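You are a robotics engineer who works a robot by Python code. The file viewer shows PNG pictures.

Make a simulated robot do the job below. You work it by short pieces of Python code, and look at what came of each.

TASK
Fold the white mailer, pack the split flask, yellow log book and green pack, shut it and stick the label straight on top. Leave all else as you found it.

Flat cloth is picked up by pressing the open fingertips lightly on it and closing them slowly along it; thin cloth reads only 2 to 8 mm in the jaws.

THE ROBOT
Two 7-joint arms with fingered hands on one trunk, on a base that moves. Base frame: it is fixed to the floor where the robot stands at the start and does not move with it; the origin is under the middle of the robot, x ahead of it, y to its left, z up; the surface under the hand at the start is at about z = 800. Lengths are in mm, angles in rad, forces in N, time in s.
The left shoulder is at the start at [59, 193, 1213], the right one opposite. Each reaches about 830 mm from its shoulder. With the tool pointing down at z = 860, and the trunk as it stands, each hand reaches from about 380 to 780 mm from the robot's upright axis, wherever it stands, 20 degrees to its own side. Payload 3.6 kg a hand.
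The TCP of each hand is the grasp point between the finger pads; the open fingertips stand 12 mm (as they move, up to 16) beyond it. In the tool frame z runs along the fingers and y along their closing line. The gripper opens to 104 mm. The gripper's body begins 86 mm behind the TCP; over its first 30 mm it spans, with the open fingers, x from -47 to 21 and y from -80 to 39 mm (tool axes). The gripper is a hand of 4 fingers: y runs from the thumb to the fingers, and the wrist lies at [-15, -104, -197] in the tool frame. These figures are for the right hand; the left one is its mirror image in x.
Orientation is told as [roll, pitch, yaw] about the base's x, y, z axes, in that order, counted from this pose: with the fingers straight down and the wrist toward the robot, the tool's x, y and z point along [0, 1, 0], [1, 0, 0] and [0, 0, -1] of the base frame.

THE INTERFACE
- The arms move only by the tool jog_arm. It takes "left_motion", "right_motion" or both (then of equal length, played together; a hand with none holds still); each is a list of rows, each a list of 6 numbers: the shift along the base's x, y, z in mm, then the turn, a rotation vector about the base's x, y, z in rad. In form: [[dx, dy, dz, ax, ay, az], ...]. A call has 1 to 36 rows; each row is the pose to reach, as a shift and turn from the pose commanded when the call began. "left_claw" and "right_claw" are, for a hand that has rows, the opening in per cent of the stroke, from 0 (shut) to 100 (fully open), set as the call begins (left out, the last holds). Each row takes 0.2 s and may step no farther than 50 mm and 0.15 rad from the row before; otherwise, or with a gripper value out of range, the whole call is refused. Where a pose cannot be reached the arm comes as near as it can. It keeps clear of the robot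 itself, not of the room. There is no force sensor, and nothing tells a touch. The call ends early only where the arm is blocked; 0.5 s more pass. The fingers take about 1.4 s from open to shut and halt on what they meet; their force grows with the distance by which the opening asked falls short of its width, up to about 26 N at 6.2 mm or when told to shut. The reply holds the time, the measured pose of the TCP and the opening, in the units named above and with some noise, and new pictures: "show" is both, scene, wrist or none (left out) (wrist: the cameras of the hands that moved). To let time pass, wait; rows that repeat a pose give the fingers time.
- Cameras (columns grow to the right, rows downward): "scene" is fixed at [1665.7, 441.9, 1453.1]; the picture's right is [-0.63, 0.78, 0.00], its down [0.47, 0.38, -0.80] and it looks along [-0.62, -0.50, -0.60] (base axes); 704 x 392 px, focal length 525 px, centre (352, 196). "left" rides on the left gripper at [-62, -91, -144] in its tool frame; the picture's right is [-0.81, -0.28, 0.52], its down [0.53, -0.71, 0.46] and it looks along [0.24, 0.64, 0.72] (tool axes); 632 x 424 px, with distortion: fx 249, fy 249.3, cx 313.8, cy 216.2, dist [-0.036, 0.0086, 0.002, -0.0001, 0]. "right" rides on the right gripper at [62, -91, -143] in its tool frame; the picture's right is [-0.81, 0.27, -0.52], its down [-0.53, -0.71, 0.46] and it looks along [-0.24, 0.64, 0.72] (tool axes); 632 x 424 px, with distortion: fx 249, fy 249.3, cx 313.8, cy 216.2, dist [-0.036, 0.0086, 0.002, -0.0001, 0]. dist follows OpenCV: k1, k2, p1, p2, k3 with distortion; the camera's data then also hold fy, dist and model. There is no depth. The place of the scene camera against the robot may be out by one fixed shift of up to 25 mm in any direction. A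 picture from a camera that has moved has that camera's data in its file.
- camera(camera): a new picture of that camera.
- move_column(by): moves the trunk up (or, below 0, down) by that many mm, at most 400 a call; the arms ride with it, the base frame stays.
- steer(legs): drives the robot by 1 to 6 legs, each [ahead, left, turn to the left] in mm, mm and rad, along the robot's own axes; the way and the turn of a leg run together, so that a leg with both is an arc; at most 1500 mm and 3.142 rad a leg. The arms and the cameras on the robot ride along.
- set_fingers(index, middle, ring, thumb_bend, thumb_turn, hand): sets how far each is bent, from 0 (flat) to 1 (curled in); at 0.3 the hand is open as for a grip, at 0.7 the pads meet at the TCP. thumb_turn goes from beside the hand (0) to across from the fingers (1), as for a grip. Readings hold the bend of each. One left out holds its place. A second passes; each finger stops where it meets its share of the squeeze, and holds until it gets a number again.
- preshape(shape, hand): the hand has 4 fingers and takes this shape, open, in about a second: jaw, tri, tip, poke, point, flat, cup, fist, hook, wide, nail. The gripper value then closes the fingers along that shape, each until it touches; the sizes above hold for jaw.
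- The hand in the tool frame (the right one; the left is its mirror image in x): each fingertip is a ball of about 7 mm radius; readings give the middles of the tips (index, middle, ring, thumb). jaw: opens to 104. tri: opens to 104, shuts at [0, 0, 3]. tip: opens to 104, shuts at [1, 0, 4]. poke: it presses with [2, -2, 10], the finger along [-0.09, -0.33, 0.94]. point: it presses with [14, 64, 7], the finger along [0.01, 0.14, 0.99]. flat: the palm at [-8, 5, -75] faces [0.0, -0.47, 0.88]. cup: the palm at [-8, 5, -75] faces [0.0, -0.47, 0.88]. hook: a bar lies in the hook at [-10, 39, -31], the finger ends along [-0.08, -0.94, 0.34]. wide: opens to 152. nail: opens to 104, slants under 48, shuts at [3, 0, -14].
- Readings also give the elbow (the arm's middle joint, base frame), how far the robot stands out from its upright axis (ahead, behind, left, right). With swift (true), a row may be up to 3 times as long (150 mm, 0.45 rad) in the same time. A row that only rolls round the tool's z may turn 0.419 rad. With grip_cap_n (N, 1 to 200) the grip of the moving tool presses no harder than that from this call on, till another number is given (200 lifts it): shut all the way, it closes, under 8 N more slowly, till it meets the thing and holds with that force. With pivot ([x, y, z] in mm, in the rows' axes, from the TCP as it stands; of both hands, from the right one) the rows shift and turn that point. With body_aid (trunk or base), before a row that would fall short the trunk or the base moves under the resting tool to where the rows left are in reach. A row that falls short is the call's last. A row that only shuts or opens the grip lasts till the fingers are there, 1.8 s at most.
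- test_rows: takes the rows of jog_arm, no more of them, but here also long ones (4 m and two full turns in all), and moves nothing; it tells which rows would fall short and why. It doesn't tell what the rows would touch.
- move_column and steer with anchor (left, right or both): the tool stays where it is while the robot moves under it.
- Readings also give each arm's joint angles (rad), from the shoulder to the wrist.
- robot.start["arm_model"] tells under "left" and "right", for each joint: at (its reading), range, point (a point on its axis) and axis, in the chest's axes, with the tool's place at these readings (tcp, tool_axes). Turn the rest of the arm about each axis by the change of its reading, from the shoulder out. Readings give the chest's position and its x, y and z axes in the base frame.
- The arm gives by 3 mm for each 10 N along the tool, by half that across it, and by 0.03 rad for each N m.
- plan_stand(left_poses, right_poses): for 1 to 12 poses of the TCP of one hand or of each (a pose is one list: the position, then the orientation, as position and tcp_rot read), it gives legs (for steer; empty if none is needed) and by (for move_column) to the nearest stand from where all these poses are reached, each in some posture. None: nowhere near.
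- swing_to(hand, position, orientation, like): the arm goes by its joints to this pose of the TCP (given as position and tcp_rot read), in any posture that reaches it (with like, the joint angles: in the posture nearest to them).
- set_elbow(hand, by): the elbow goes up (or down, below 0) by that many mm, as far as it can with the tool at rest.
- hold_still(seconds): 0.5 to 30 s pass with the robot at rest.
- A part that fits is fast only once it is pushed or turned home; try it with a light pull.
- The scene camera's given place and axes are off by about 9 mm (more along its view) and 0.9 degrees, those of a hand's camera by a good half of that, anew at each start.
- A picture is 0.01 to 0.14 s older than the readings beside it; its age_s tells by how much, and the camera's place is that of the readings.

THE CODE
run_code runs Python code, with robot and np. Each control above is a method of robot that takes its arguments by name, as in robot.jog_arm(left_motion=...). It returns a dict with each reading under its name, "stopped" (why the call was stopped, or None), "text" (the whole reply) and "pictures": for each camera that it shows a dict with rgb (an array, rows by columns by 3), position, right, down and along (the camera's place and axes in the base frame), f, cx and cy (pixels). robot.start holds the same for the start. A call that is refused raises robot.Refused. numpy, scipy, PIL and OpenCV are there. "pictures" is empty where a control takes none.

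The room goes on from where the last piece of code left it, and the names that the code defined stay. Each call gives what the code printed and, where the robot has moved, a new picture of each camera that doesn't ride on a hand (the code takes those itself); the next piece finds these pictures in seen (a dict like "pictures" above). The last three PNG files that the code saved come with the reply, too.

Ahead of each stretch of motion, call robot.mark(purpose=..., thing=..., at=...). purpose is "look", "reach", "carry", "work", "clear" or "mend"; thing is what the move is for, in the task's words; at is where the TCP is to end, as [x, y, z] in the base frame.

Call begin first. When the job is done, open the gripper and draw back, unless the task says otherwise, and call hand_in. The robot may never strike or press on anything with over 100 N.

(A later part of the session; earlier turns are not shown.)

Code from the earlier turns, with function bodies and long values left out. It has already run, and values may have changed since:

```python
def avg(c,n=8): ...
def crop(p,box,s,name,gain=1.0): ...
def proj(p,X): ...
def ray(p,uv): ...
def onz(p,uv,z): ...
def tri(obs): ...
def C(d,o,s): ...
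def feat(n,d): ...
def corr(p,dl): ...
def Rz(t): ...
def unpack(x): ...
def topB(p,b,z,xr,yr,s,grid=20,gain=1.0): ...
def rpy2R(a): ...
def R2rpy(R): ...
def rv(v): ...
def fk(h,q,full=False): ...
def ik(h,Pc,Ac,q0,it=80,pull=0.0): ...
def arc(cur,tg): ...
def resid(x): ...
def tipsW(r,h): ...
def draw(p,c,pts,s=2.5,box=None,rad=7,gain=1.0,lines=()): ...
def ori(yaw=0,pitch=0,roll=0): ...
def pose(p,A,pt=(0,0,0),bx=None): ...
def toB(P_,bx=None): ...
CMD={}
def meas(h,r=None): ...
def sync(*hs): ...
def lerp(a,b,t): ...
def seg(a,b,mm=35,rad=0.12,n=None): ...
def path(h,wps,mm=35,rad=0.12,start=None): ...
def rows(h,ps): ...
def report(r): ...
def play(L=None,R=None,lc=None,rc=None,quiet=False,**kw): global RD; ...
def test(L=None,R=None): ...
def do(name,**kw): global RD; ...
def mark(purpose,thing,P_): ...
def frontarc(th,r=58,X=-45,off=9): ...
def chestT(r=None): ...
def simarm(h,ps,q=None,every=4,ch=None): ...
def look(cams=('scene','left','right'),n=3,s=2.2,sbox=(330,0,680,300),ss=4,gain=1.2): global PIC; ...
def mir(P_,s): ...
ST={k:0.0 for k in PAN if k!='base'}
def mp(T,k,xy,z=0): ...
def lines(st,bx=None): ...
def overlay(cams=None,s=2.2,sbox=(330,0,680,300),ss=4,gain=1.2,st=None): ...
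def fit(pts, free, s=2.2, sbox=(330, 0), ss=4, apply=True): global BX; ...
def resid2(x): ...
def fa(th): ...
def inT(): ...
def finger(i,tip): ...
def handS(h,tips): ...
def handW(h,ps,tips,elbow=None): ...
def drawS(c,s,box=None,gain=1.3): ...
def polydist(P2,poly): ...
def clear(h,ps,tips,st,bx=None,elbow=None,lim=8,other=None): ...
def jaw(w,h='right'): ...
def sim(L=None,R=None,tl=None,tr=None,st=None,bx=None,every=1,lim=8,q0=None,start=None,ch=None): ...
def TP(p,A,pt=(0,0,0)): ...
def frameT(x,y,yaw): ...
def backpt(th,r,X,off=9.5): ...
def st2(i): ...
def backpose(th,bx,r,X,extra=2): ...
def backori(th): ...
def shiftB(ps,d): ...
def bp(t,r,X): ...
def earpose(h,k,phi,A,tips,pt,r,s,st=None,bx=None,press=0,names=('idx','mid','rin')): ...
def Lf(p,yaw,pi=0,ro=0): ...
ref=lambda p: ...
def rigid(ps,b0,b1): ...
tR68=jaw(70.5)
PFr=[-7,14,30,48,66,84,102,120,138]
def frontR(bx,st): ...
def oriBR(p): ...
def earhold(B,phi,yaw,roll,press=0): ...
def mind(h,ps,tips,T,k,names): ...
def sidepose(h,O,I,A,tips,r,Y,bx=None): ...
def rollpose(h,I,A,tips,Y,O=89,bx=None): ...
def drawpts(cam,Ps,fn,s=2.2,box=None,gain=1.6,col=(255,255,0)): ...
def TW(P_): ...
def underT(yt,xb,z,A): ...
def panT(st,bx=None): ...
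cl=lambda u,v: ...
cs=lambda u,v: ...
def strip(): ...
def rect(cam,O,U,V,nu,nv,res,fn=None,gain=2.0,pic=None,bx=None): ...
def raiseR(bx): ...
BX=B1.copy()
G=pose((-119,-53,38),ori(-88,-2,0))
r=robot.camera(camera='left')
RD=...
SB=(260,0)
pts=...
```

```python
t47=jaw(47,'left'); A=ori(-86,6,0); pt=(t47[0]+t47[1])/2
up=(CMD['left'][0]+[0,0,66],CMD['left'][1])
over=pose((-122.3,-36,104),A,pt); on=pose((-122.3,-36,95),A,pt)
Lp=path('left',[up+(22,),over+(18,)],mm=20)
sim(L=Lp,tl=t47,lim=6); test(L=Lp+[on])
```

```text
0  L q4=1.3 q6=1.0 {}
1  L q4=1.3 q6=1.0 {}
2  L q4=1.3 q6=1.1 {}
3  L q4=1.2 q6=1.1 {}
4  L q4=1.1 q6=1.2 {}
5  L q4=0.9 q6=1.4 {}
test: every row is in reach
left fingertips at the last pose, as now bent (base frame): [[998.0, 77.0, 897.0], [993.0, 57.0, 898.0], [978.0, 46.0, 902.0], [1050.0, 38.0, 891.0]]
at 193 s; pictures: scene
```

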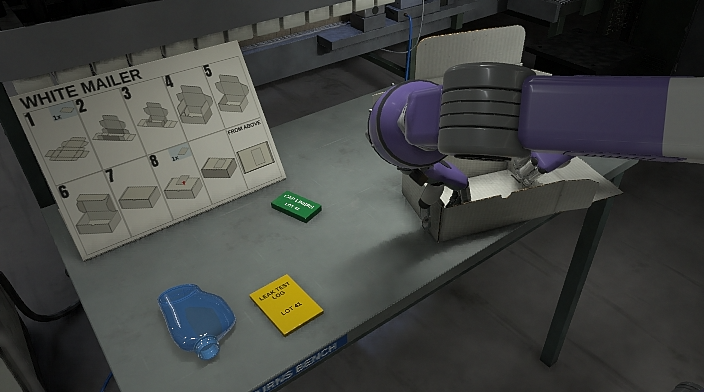

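```python
R1=shiftB(CMD['right'],(7,0,8))
Lp=path('left',[up+(22,),over+(18,)],mm=20)
mark('reach','white mailer left wall top',over)
play(Lp,path('right',[R1],mm=4),rc=40)
look(sbox=(260,0,610,320)); overlay(['left','right'])
```

```text
left tcp [-152.4  -42.3  105.5] err [ 0.7 -1.7 -1.7] [ 5. -3. -3.] w 47.3 bend [0.52, 0.52, 0.52, 0.52, 1.0] elbow [-207. -294.  396.]
   tips [[-122.0, -46.2, 104.5], [-121.5, -29.2, 105.2], [-123.5, -13.8, 109.4], [-182.6, -43.8, 99.2]] q [ 1.96  0.7  -2.04  0.91 -0.5   1.35  1.23]
right tcp [130.9  18.5  25.5] err [ 0.1 -1.5 -0.1] [0. 3. 4.] w 40.7 bend [0.54, 0.54, 0.54, 0.55, 1.0] elbow [ 483. -220.  147.]
   tips [[105.2, 8.7, 18.4], [100.6, 22.5, 28.3], [97.7, 34.0, 39.7], [158.3, 26.7, 22.5]] q [ 0.72  0.42 -0.57  1.84  0.72 -1.03 -1.07]
t 194.2 stopped None chest [ 233. -440.  423.] {"left joints allow a turn about the tool's z of": [0.698, -1.047], "right joints allow a turn about the tool's z of": [0.873, -3.84]}
at 194 s; pictures: scene, scene.png, left.png, right.png
```

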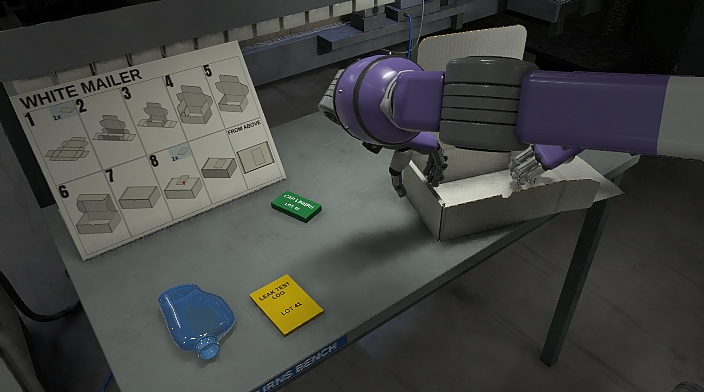

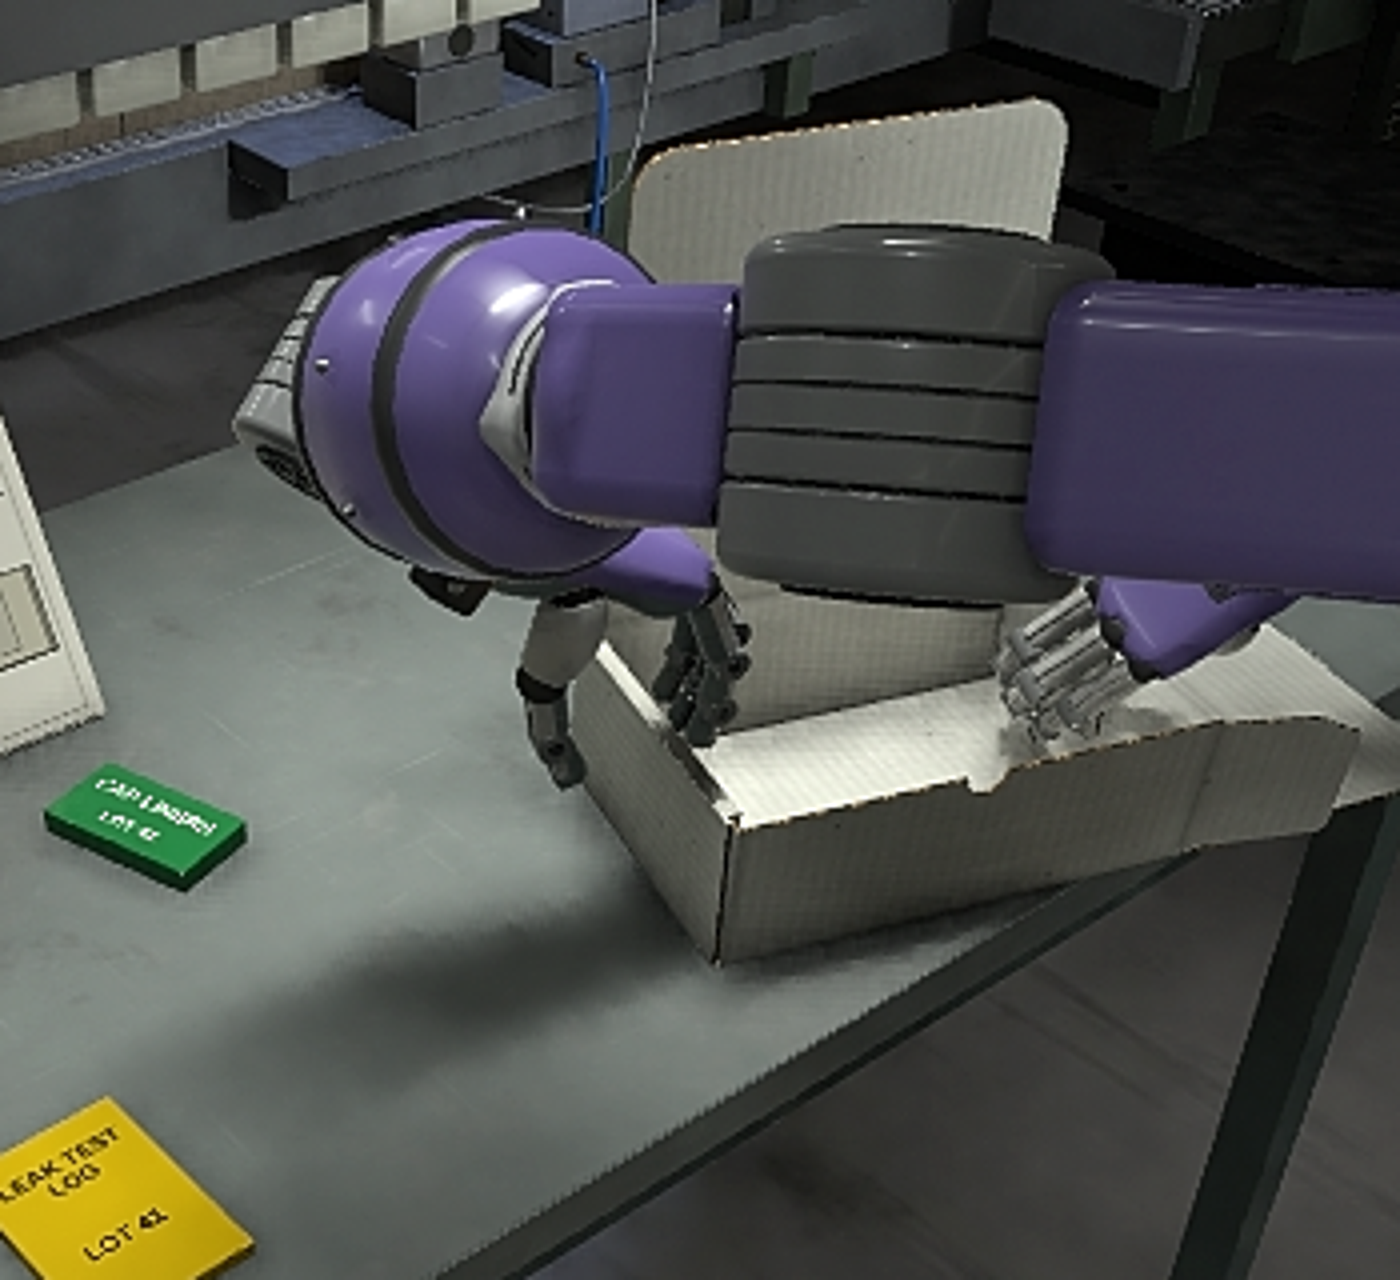

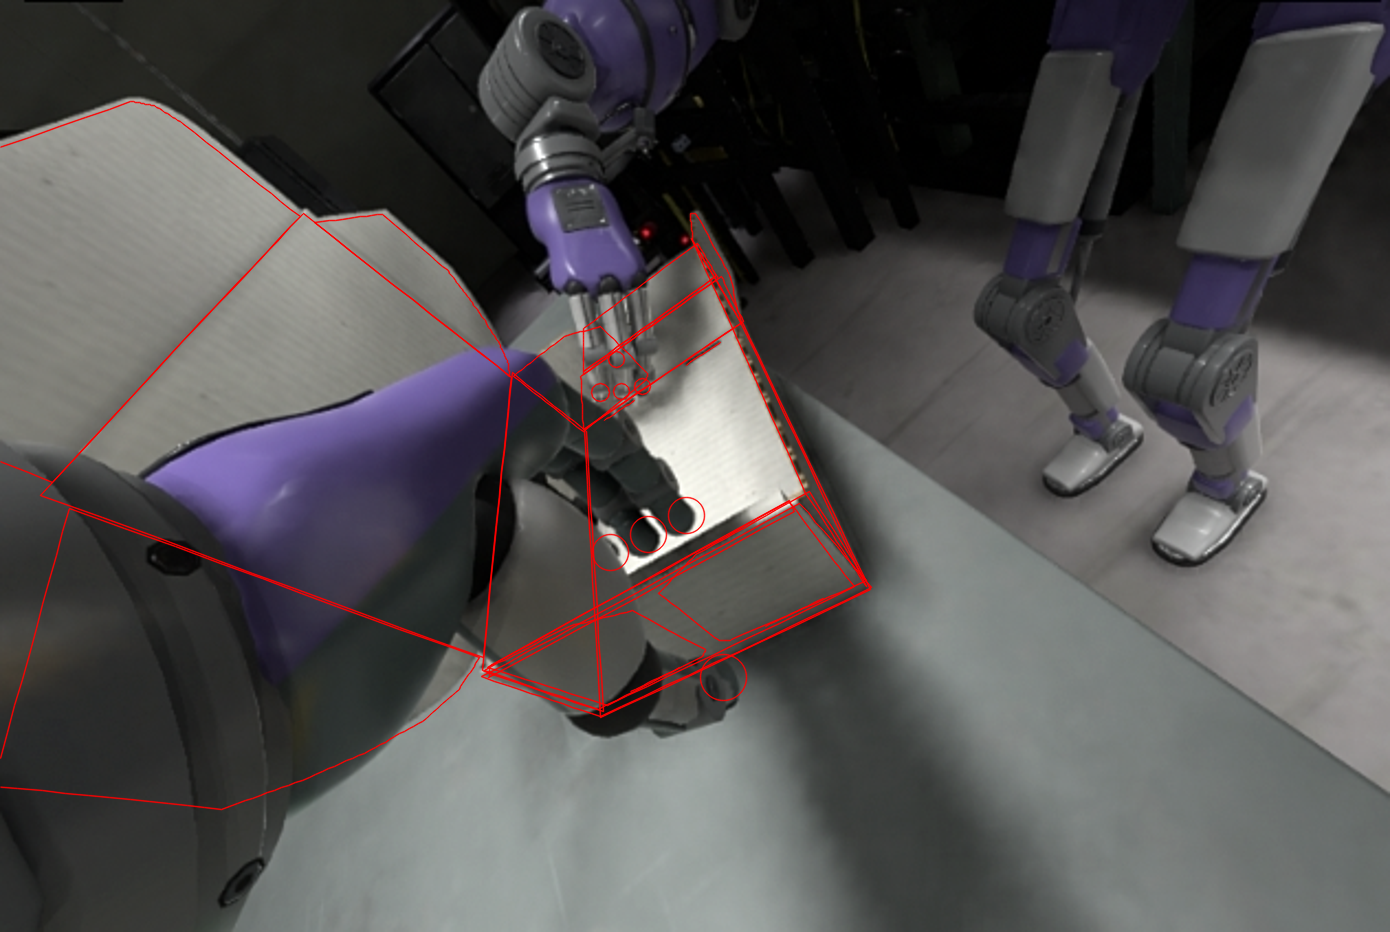

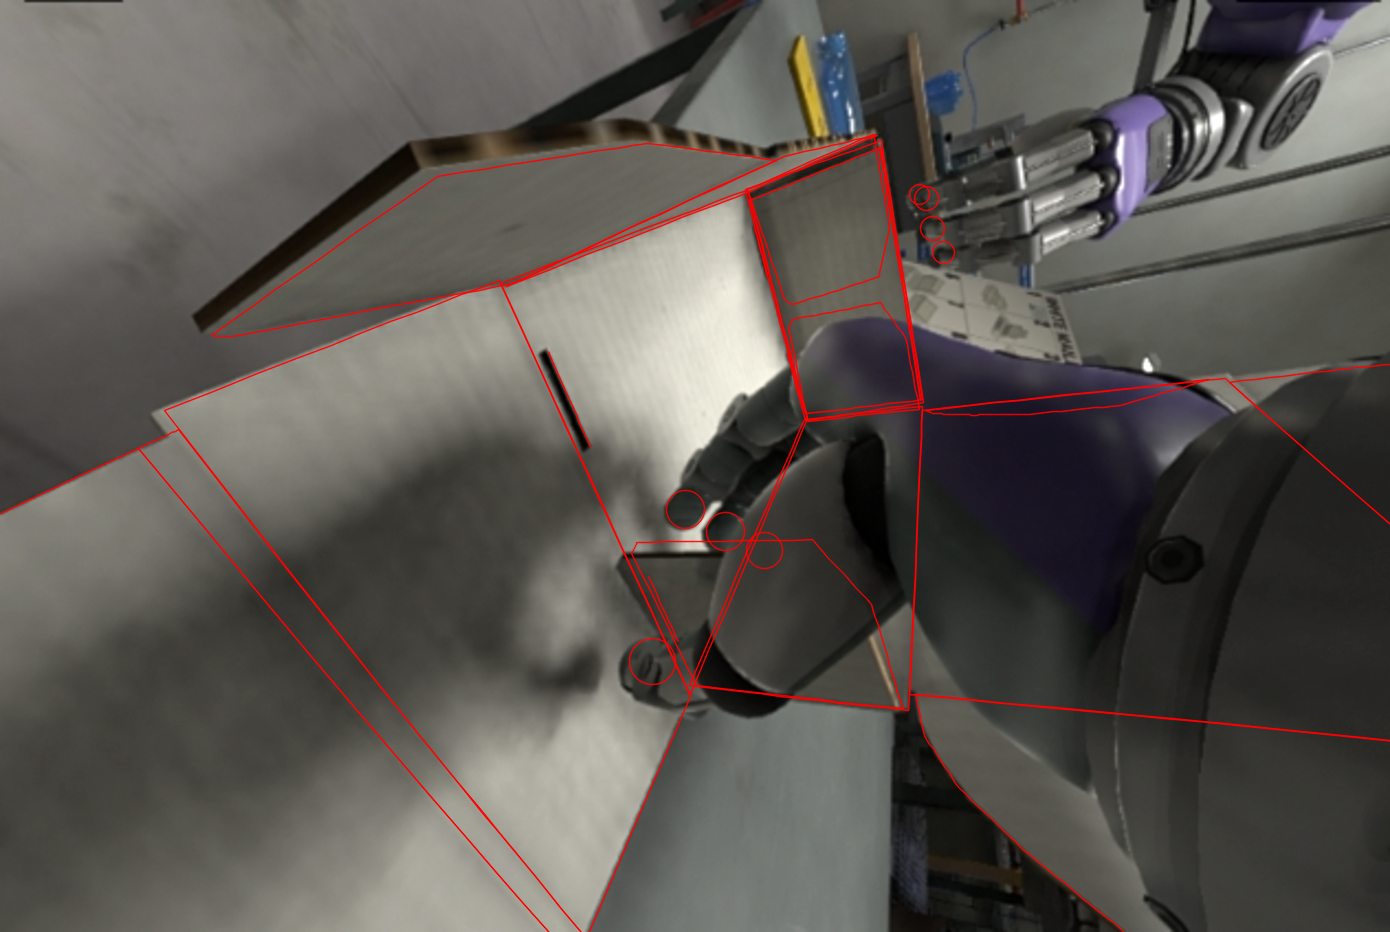

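```python
pts=[('right','B',(123.2,165),(908,709)),('right','Or',(210,-83),(153,412)),('right','base',(119.7,-60),(544,352)),('right','base',(119.7,-27),(586,448)),('right','EBr',(200.8,89),(626,553)),
('left','Ol',(-126.3,-83),(866,588)),('left','F',(-123.2,-164.8),(806,490)),('left','B',(123.2,165),(512,373)),('left','base',(119.7,-27),(684,366)),
('scene','Ol',(-126.3,-83),(718,965)),('scene','F',(-123.2,-164.8),(740,828)),('scene','F',(123.2,-82),(1181,851)),('scene','F',(123.2,-164.8),(1220,720))]
st,bx=fit(pts,['x','y','yaw','B','F','EBr'],sbox=SB); inT()
PIC['right']=avg('right',12); PA=PIC['right']
imA=rect('right',(-119,-85,110),(0,1,0),(0,0,-1),170,125,7,'a.png',gain=1.6)
crop(PIC['left'],(270,190,410,290),9,'l2.png',1.3)
print(toB(tipsW(RD,'left')).round(1))
```

```text
{'x': 1.5, 'y': 0.3, 'yaw': -0.2, 'B': 88.8, 'F': 85.3, 'EBr': 82.1} res [1.2 0.4 0.5 1.1 0.1 1.8 0.1 1.5 1.6 0.5 0.7 1.5 0.8]
box in table frame [-88.7  -6.7   0. ] -18.7
[[-123.4  -46.9  104.5]
 [-122.9  -29.9  105.2]
 [-125.   -14.5  109.4]
 [-183.9  -44.8   99.2]]
at 194 s; pictures: a.png, l2.png
```

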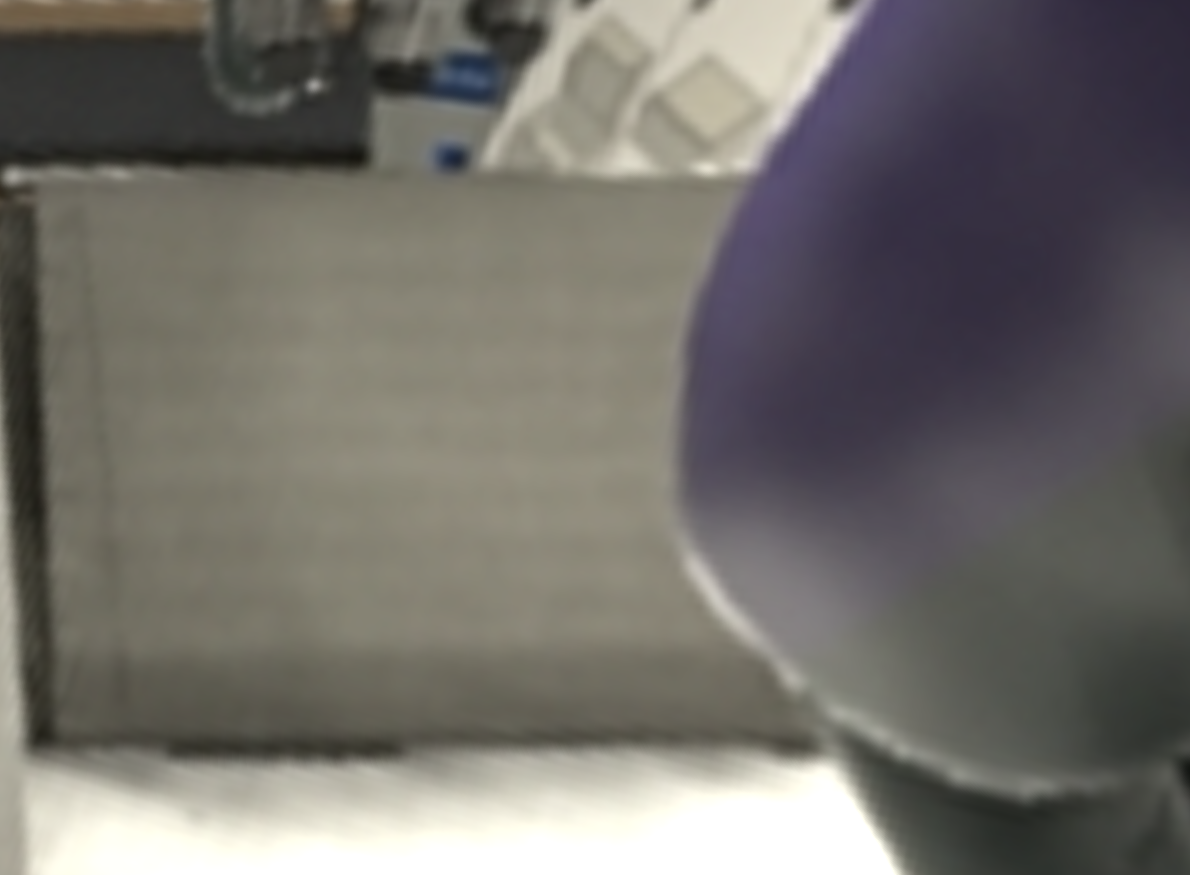

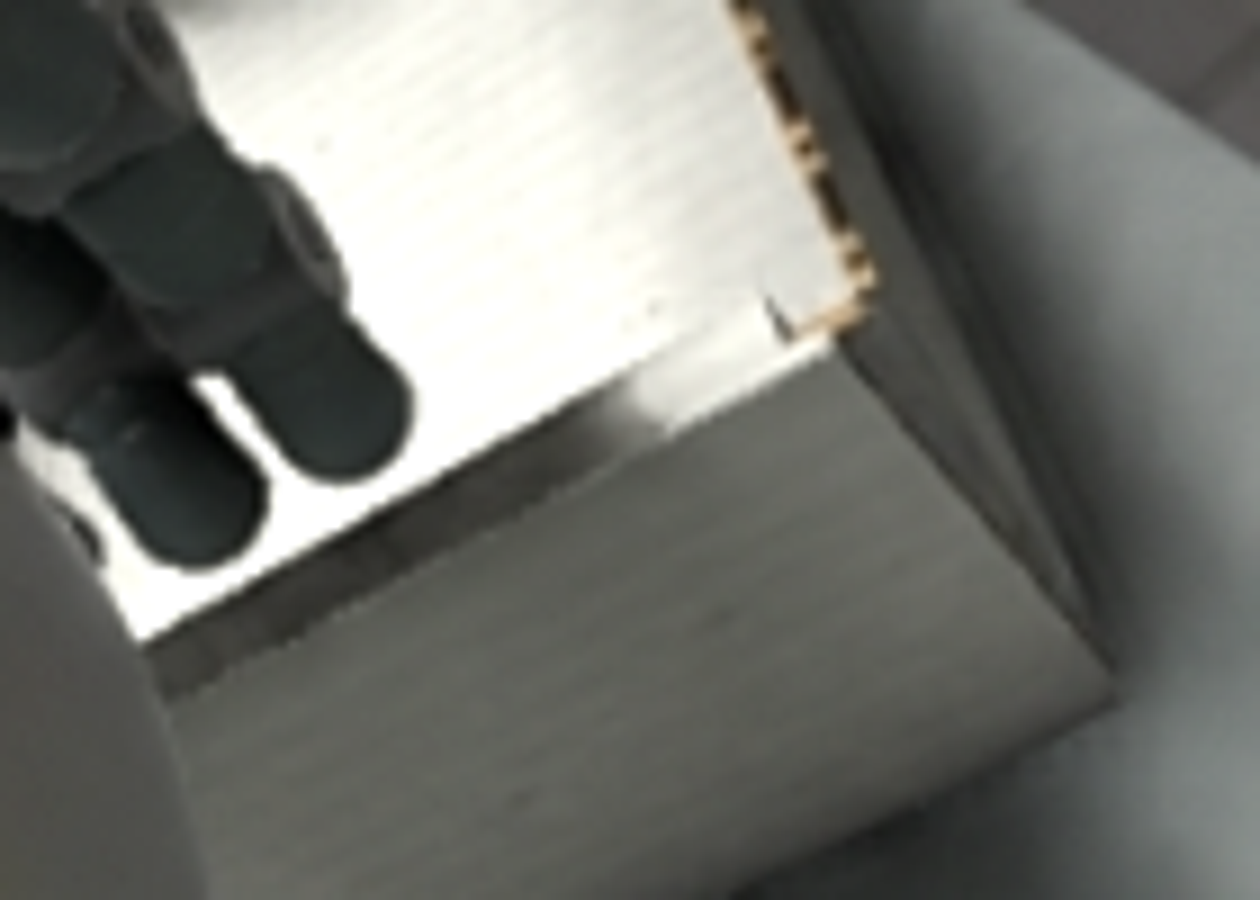

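```python
G=pose((-122.0,-35,85.5),A,pt)
Lp=path('left',[pose((-122.0,-35,95),A,pt)+(10,),G+(5,)])
mark('work','white mailer left wall top',G)
play(Lp)
look(('left','right'),n=8)
imB=rect('right',(-119,-85,110),(0,1,0),(0,0,-1),170,125,7,'a.png',gain=1.6)
crop(PIC['left'],(270,190,410,290),9,'l2.png',1.3)
for im in (imA,imB):
    g=im.mean(2); z=110-np.arange(g.shape[0])/7
    for y0,y1 in ((-75,-62),(-58,-32),(-20,15)):
        pr=g[:,(y0+85)*7:(y1+85)*7].mean(1); d=np.gradient(pr)
        s=(z<10)&(z>-4); s2=(z<92)&(z>80)
        print(y0,'foot rise at',z[s][d[s].argmax()].round(1),'top rise',z[s2][d[s2].argmax()].round(1),end=' | ')
    print()
```

```text
left tcp [-151.2  -40.7   93.8] err [ 1.6 -1.1  5.1] [ 10. -10.   1.] w 48.0 bend [0.52, 0.53, 0.52, 0.52, 1.0] elbow [-200. -295.  386.]
   tips [[-120.7, -44.5, 93.0], [-122.2, -28.0, 94.8], [-122.4, -12.1, 98.0], [-181.3, -42.3, 87.3]] q [ 1.92  0.68 -2.03  0.87 -0.49  1.34  1.2 ]
right tcp [130.5  16.6  26.6] err [ 1.3 -3.6  1. ] [0. 3. 4.] w 40.7 bend [0.54, 0.54, 0.54, 0.55, 1.0] elbow [ 482. -219.  147.]
   tips [[104.8, 6.7, 19.5], [100.2, 20.5, 29.4], [97.3, 32.0, 40.8], [157.9, 25.0, 23.6]] q [ 0.72  0.42 -0.57  1.84  0.72 -1.03 -1.07]
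t 195.3 stopped None chest [ 234. -440.  423.] {"left joints allow a turn about the tool's z of": [0.524, -1.047]}
-75 foot rise at 3.0 top rise 86.3 | -58 foot rise at 1.3 top rise 86.1 | -20 foot rise at 3.1 top rise 82.6 | 
-75 foot rise at 2.4 top rise 85.6 | -58 foot rise at 0.9 top rise 84.0 | -20 foot rise at 2.6 top rise 88.6 |
at 195 s; pictures: scene, right.png, a.png, l2.png
```

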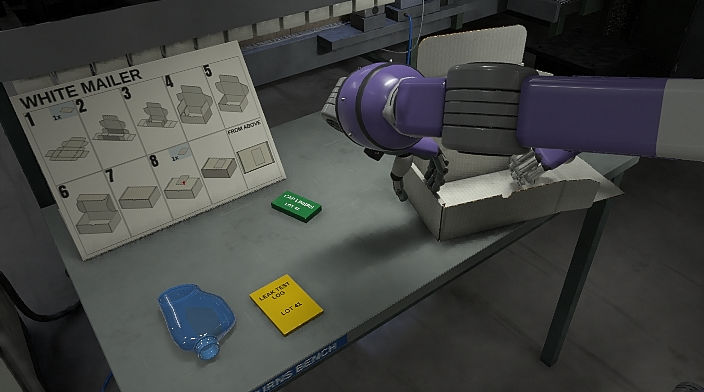

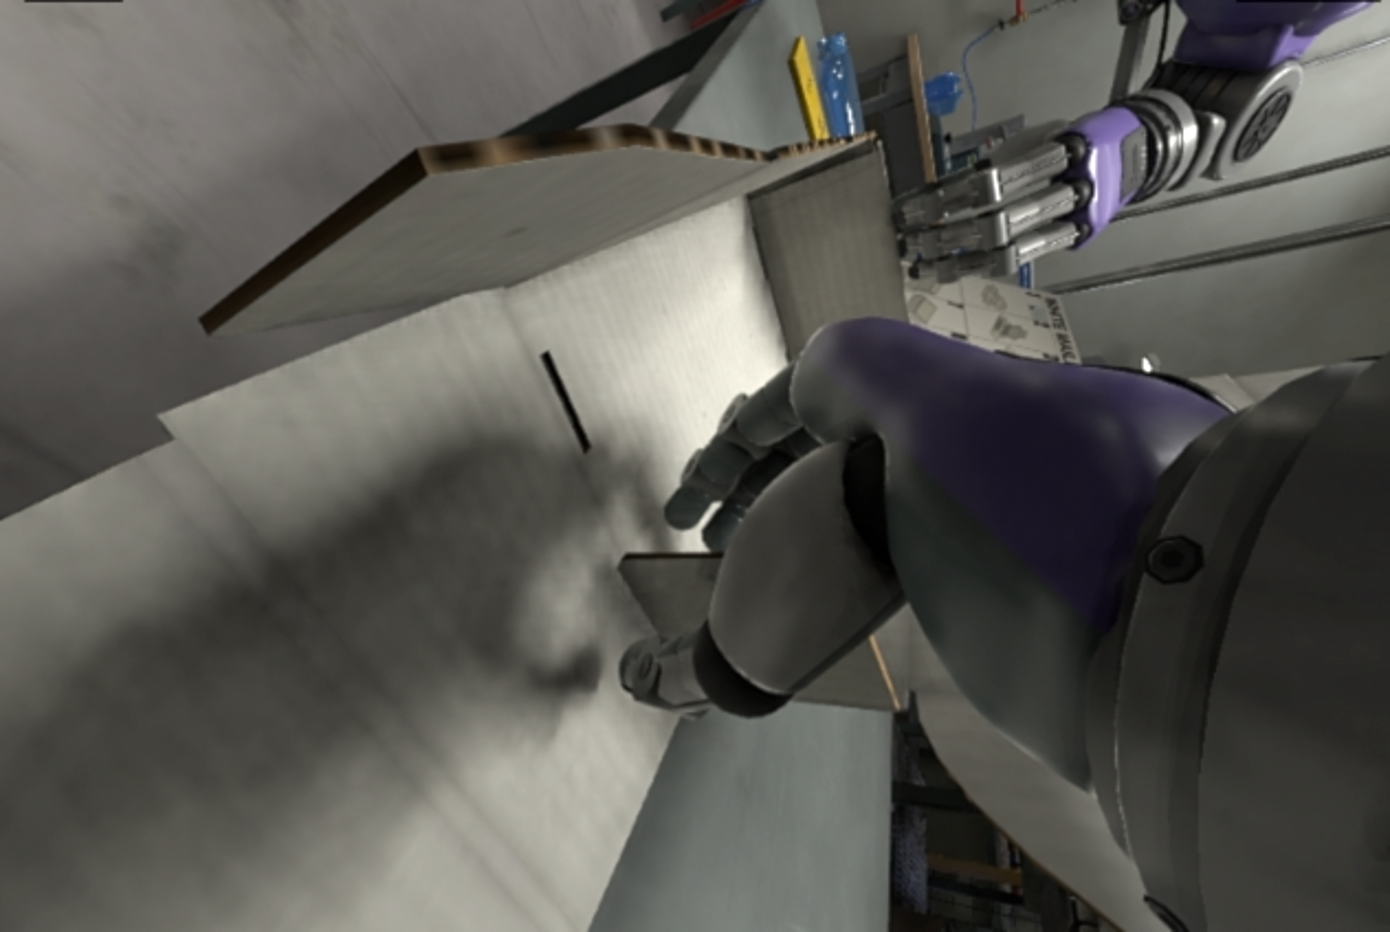

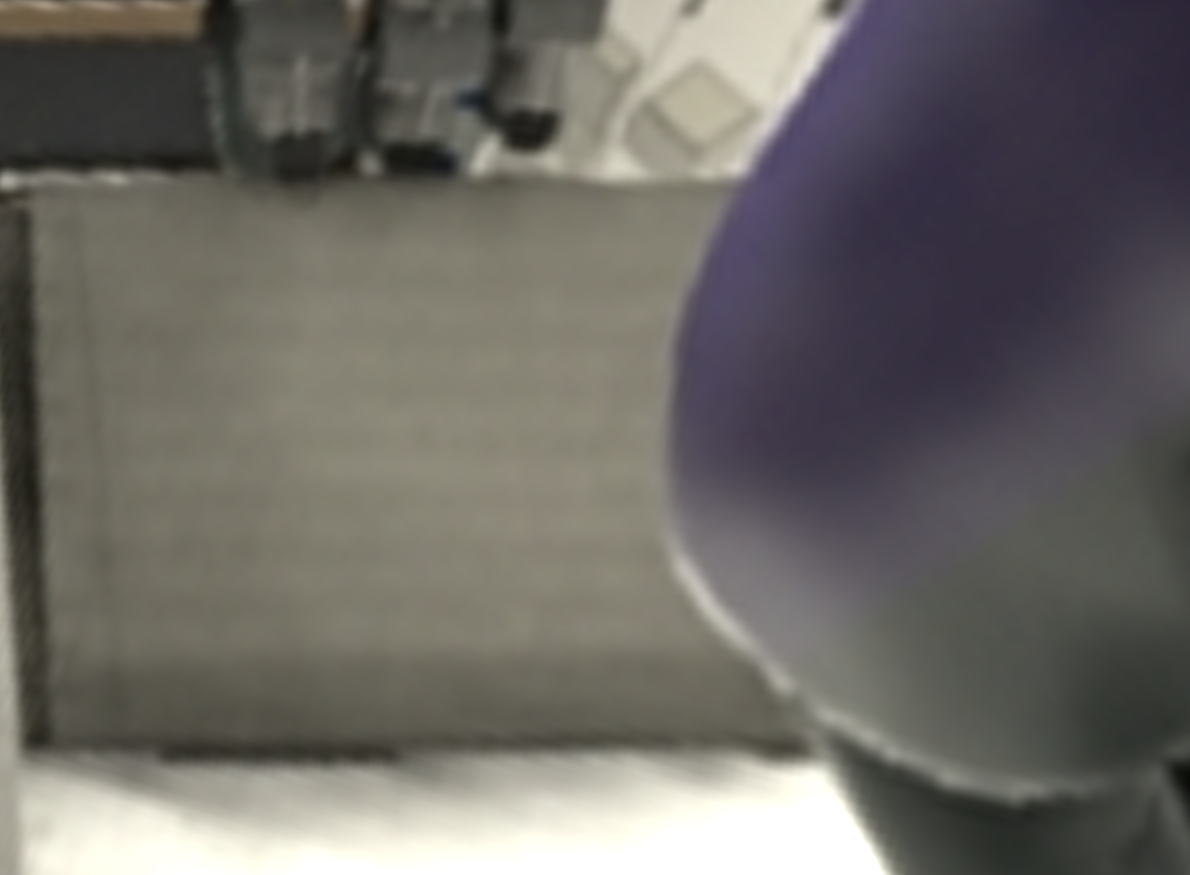

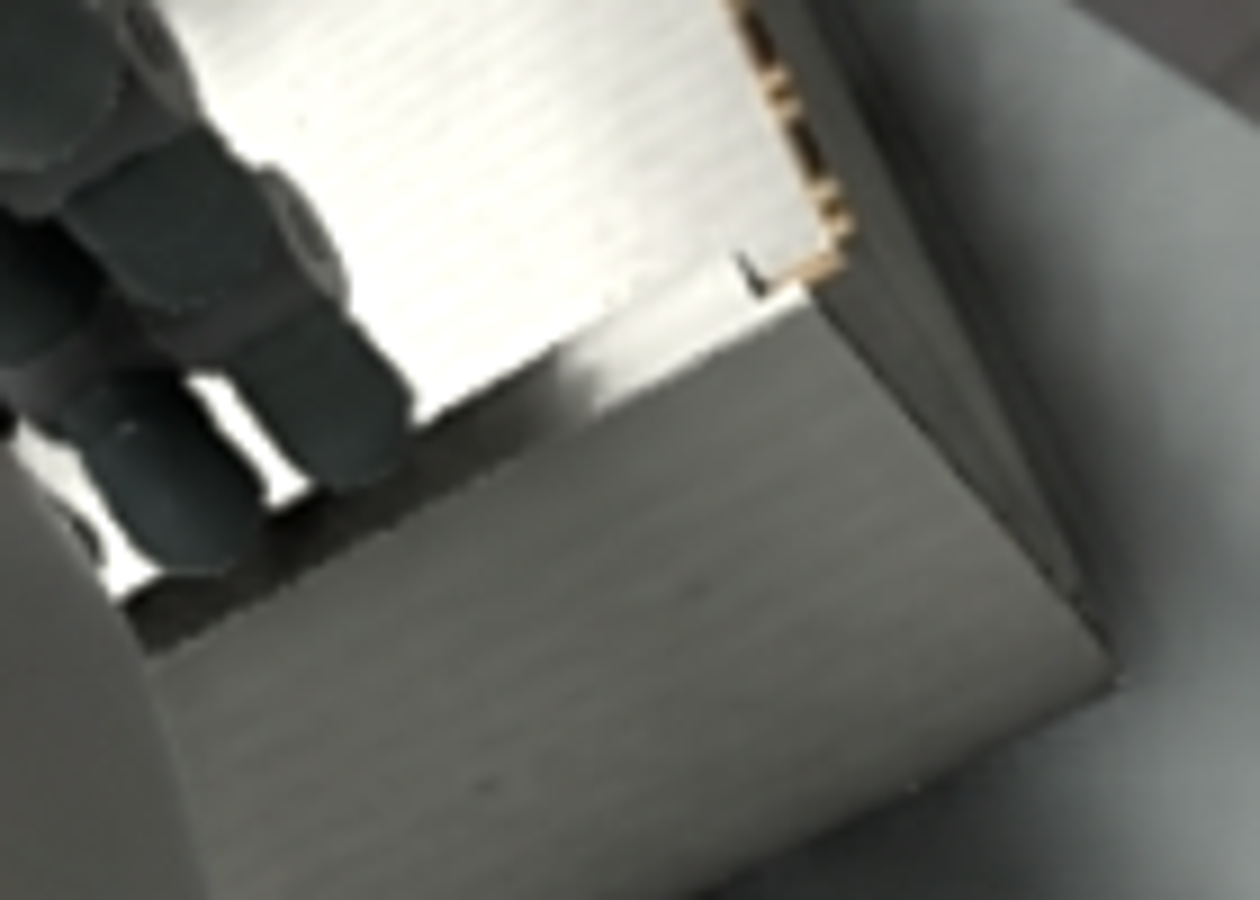

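```python
def frontR(bx,st):
    out=[]
    for p in PFr:
        y=np.interp(p,[14,66,102,138],[6,8,6,2]); pi_=np.interp(p,[14,48,84,120,138],[30,28,16,7,4]); ro=np.interp(p,[14,48,84,120,138],[3,10,14,8,3])
        out.append(earpose('right','EFr',p,ori(y,pi_,ro),tR68,tR68[0],np.interp(p,[14,84,138],[60,60,53]),np.interp(p,[14,84,138],[27,27,36]),st,bx))
    return out
ST.update(F=86)
H=pose((0,-85,44),ori(-3,4,-10)); Hup=(H[0]-H[1][:,2]*66,H[1])
L1=shiftB(CMD['left'],(4,-3,26))
Lp=path('left',[L1+(15,),pose((-70,-70,128),ori(-45,5,-4)),Hup,H+(22,)],mm=35,rad=0.14)
E=frontR(BX,ST)
for p,e in zip(PFr,E): print(p,toB(e[0]).round(1))
c=CMD['right']; R1=(c[0]-c[1][:,2]*55+[0,0,30],c[1])
E0=shiftB(E[0],(4,-14,0))
Rp=path('right',[R1+(25,),pose((215,-70,125),ori(55,15,-12)),pose((205,-160,85),ori(15,30,2)),E0+(25,)],mm=35,rad=0.14)
print(len(Lp),len(Rp))
q=sim(Lp,Rp,tl=t47,tr=lambda i:jaw(min(70,41+15*i)),lim=8)
test(Lp,Rp)
sim(R=E,tr=tR68,tl=jaw(2,'left'),st=lambda i:{**ST,'EFr':PFr[i]},q0=q,start={'left':H,'right':E[0]},lim=8)
```

```text
-7 [ 191.2 -145.9   10.4]
14 [ 194.2 -117.5   12.4]
30 [190.4 -99.6  14. ]
48 [181.4 -83.3  15.5]
66 [167.5 -71.9  20.4]
84 [149.5 -65.8  25. ]
102 [130.7 -67.5  31.6]
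120 [112.4 -74.4  37.8]
138 [ 97.1 -85.3  42.9]
18 20
0  L q4=0.9 q6=1.3 {Ol: mid6:7i, Il: mid6:5o} R q4=1.9 q6=-1.1 {}
1  L q4=0.9 q6=1.3 {} R q4=2.0 q6=-1.1 {}
2  L q4=1.1 q6=1.2 {} R q4=2.0 q6=-1.2 {}
3  L q4=1.3 q6=1.0 {} R q4=2.1 q6=-1.3 {}
4  L q4=1.4 q6=0.9 {} R q4=2.2 q6=-1.3 {}
5  L q4=1.5 q6=0.8 {} R q4=2.2 q6=-1.3 {}
6  L q4=1.7 q6=0.6 {} R q4=2.3 q6=-1.3 {}
7  L q4=1.8 q6=0.5 {} R q4=2.4 q6=-1.3 {}
8  L q4=1.9 q6=0.3 {} R q4=2.4 q6=-1.3 {}
9  L q4=1.9 q6=0.2 {} R q4=2.5 q6=-1.4 {}
10  L IK13 q4=1.9 q6=0.2 {} R IK10 q4=2.5 q6=-1.4 {}
11  L IK30 q4=1.9 q6=0.1 {} R IK22 q4=2.5 q6=-1.2 {}
12  L IK45 q4=1.9 q6=0.1 {} R IK27 q4=2.5 q6=-1.1 {}
13  L IK61 q4=1.9 q6=0.0 {} R IK22 q4=2.5 q6=-1.0 {}
14  L IK59 q4=1.9 q6=-0.0 {} R IK11 q4=2.5 q6=-1.0 {}
15  L IK58 q4=1.9 q6=-0.1 {} R q4=2.5 q6=-1.0 {}
16  L q4=2.1 q6=-0.6 {} R q4=2.4 q6=-1.0 {}
17  L q4=2.1 q6=-0.6 {} R q4=2.3 q6=-1.0 {}
18  L q4=2.1 q6=-0.6 {} R q4=2.2 q6=-1.0 {}
19  L q4=2.1 q6=-0.6 {} R q4=2.2 q6=-0.9 {}
test: right hand would fall short: row 11, 12, 13, 14, 15, 16, 17, 18, 19, 20 (row 11: joint 4 at its end (1 is at the shoulder); short by 6.0 mm and 0.052 rad; another posture of the arm reaches the last pose; with body_aid the robot looks for a place from which the rows are in reach)
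left fingertips at the last pose, as now bent (base frame): [[894.0, 153.0, 843.0], [907.0, 143.0, 841.0], [920.0, 132.0, 841.0], [934.0, 198.0, 838.0]]
right fingertips at the last pose, as now bent (base frame): [[788.0, 316.0, 821.0], [772.0, 324.0, 820.0], [758.0, 332.0, 822.0], [805.0, 364.0, 793.0]]
0  R q4=2.2 q6=-0.9 {EFr: mid4:-0o}
1  R q4=2.1 q6=-0.9 {EFr: mid4:-0o}
2  R q4=2.2 q6=-0.9 {EFr: idx6:-0o}
3  R q4=2.2 q6=-0.9 {EFr: idx6:-0o}
4  R q4=2.2 q6=-1.0 {EFr: idx6:-1o}
5  R q4=2.2 q6=-1.1 {EFr: idx6:-0o}
6  R q4=2.1 q6=-1.3 {EFr: idx6:0o}
7  R q4=2.1 q6=-1.4 {EFr: idx6:-0o, other: cam-cam:8}
8  R q4=2.0 q6=-1.6 {EFr: idx6:-0o, other: cam-cam:-26}
at 195 s; pictures: scene
```

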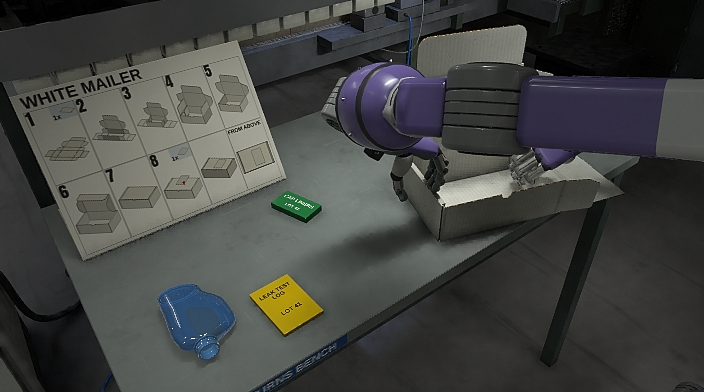

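```python
def frontR(bx,st):
    out=[]
    for p in PFr:
        y=np.interp(p,[14,66,102,138],[6,8,7,5]); pi_=np.interp(p,[14,48,84,120,138],[30,28,16,7,4]); ro=np.interp(p,[14,48,84,120,138],[3,10,14,12,11])
        out.append(earpose('right','EFr',p,ori(y,pi_,ro),tR68,tR68[0],np.interp(p,[14,84,138],[60,60,55]),np.interp(p,[14,84,138],[29,29,38]),st,bx))
    return out
H=pose((-12,-85,44),ori(-3,4,-14)); Hup=(H[0]-H[1][:,2]*66,H[1])
Lp=path('left',[L1+(15,),pose((-80,-70,124),ori(-45,5,-6)),Hup,H+(22,)],mm=35,rad=0.14)
E=frontR(BX,ST)
R1=(c[0]-c[1][:,2]*45+[0,0,28],c[1])
E0=shiftB(E[0],(4,-12,0))
Rp=path('right',[R1+(25,),pose((185,-15,95),ori(88,5,-26)),pose((262,-50,60),ori(62,18,-12)),pose((256,-128,28),ori(24,28,0)),E0+(25,)],mm=38,rad=0.145)
print(len(Lp),len(Rp))
q=sim(Lp,Rp,tl=t47,tr=lambda i:jaw(min(70,41+15*i)),lim=10)
test(Lp,Rp)
sim(R=E,tr=tR68,tl=jaw(2,'left'),st=lambda i:{**ST,'EFr':PFr[i]},q0=q,start={'left':H,'right':E[0]},lim=8)
```

```text
17 18
0  L q4=0.9 q6=1.3 {EFl: idx6:8i, Ol: mid6:7i, Il: mid6:5o} R q4=1.9 q6=-1.1 {}
1  L q4=0.9 q6=1.3 {} R q4=2.0 q6=-1.2 {}
2  L q4=1.1 q6=1.2 {} R q4=2.1 q6=-1.2 {}
3  L q4=1.2 q6=1.1 {} R q4=2.1 q6=-1.2 {}
4  L q4=1.4 q6=0.9 {} R q4=2.2 q6=-1.2 {}
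5  L q4=1.5 q6=0.8 {} R q4=2.2 q6=-1.3 {}
6  L q4=1.6 q6=0.7 {} R q4=2.2 q6=-1.2 {}
7  L q4=1.7 q6=0.5 {} R q4=2.3 q6=-1.1 {}
8  L q4=1.8 q6=0.4 {} R q4=2.3 q6=-1.0 {}
9  L q4=1.9 q6=0.2 {} R q4=2.3 q6=-1.0 {}
10  L q4=1.9 q6=0.2 {} R q4=2.4 q6=-0.9 {}
11  L IK17 q4=1.9 q6=0.1 {} R q4=2.4 q6=-0.8 {}
12  L IK31 q4=1.9 q6=0.1 {} R q4=2.4 q6=-0.7 {}
13  L IK45 q4=1.9 q6=0.0 {} R q4=2.4 q6=-0.6 {}
14  L IK44 q4=1.9 q6=-0.0 {} R q4=2.4 q6=-0.5 {}
15  L q4=2.1 q6=-0.4 {} R q4=2.3 q6=-0.4 {}
16  L q4=2.0 q6=-0.4 {} R q4=2.3 q6=-0.3 {EFr: idx6:9o}
17  L q4=2.0 q6=-0.4 {} R q4=2.2 q6=-0.3 {}
test: every row is in reach
left fingertips at the last pose, as now bent (base frame): [[904.0, 146.0, 843.0], [917.0, 136.0, 840.0], [930.0, 126.0, 839.0], [944.0, 192.0, 839.0]]
right fingertips at the last pose, as now bent (base frame): [[787.0, 315.0, 823.0], [771.0, 322.0, 822.0], [757.0, 330.0, 824.0], [804.0, 362.0, 795.0]]
0  R q4=2.2 q6=-0.3 {EFr: mid4:-0o}
1  R q4=2.2 q6=-0.4 {EFr: mid4:-0o}
2  R q4=2.2 q6=-0.5 {EFr: idx6:-1o}
3  R q4=2.2 q6=-0.6 {EFr: idx6:-0o}
4  R q4=2.2 q6=-0.8 {EFr: idx6:-1o}
5  R q4=2.2 q6=-1.0 {EFr: idx6:-0o}
6  R q4=2.1 q6=-1.1 {EFr: idx6:-0o}
7  R q4=2.1 q6=-1.2 {EFr: idx6:-0o}
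8  R q4=2.1 q6=-1.3 {EFr: idx6:-0o}
at 195 s; pictures: scene
```

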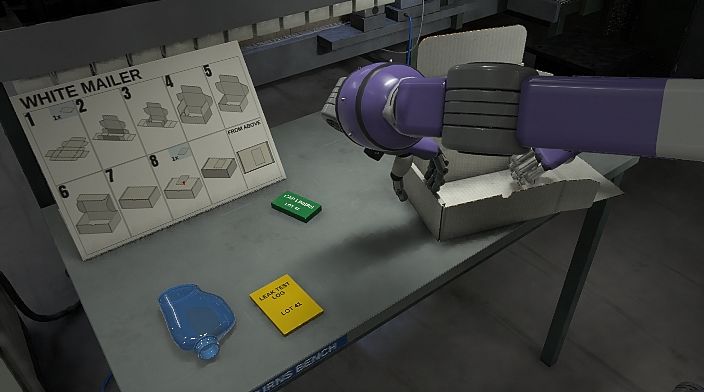

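```python
Lp=path('left',[L1+(15,),pose((-80,-70,124),ori(-45,5,-6)),Hup],mm=28,rad=0.115)
print(len(Lp),len(Rp))
mark('reach','white mailer front wall and right front ear',E0)
play(Lp,Rp,rc=68)
look(sbox=(260,0,610,320)); overlay(['left','right'])
```

```text
16 18
left tcp [-28.4 -90.2 106.9] err [-0.2 -1.6 -1. ] [1. 7. 0.] w 47.5 bend [0.52, 0.52, 0.52, 0.52, 1.0] elbow [ -12. -420.  113.]
   tips [[-20.1, -60.7, 106.3], [-36.6, -58.7, 102.2], [-52.6, -57.6, 103.2], [-29.7, -120.6, 101.7]] q [ 0.58  0.1   0.09  2.15 -2.58  1.68  3.01]
right tcp [ 195.2 -159.7   12.5] err [-0.  -1.7  0.1] [ 4. -1. -4.] w 70.7 bend [0.43, 0.43, 0.43, 0.43, 0.99] elbow [ 524. -386.  123.]
   tips [[184.9, -122.8, 30.3], [201.8, -119.7, 28.7], [217.9, -119.5, 32.3], [199.2, -195.4, -10.9]] q [ 0.16  0.41 -1.06  2.17 -1.17 -1.35  1.39]
t 202.1 stopped None chest [ 232. -439.  422.] {"left joints allow a turn about the tool's z of": [6.283, -0.175], "right joints allow a turn about the tool's z of": [0.0, -5.585]}
at 202 s; pictures: scene, scene.png, left.png, right.png
```

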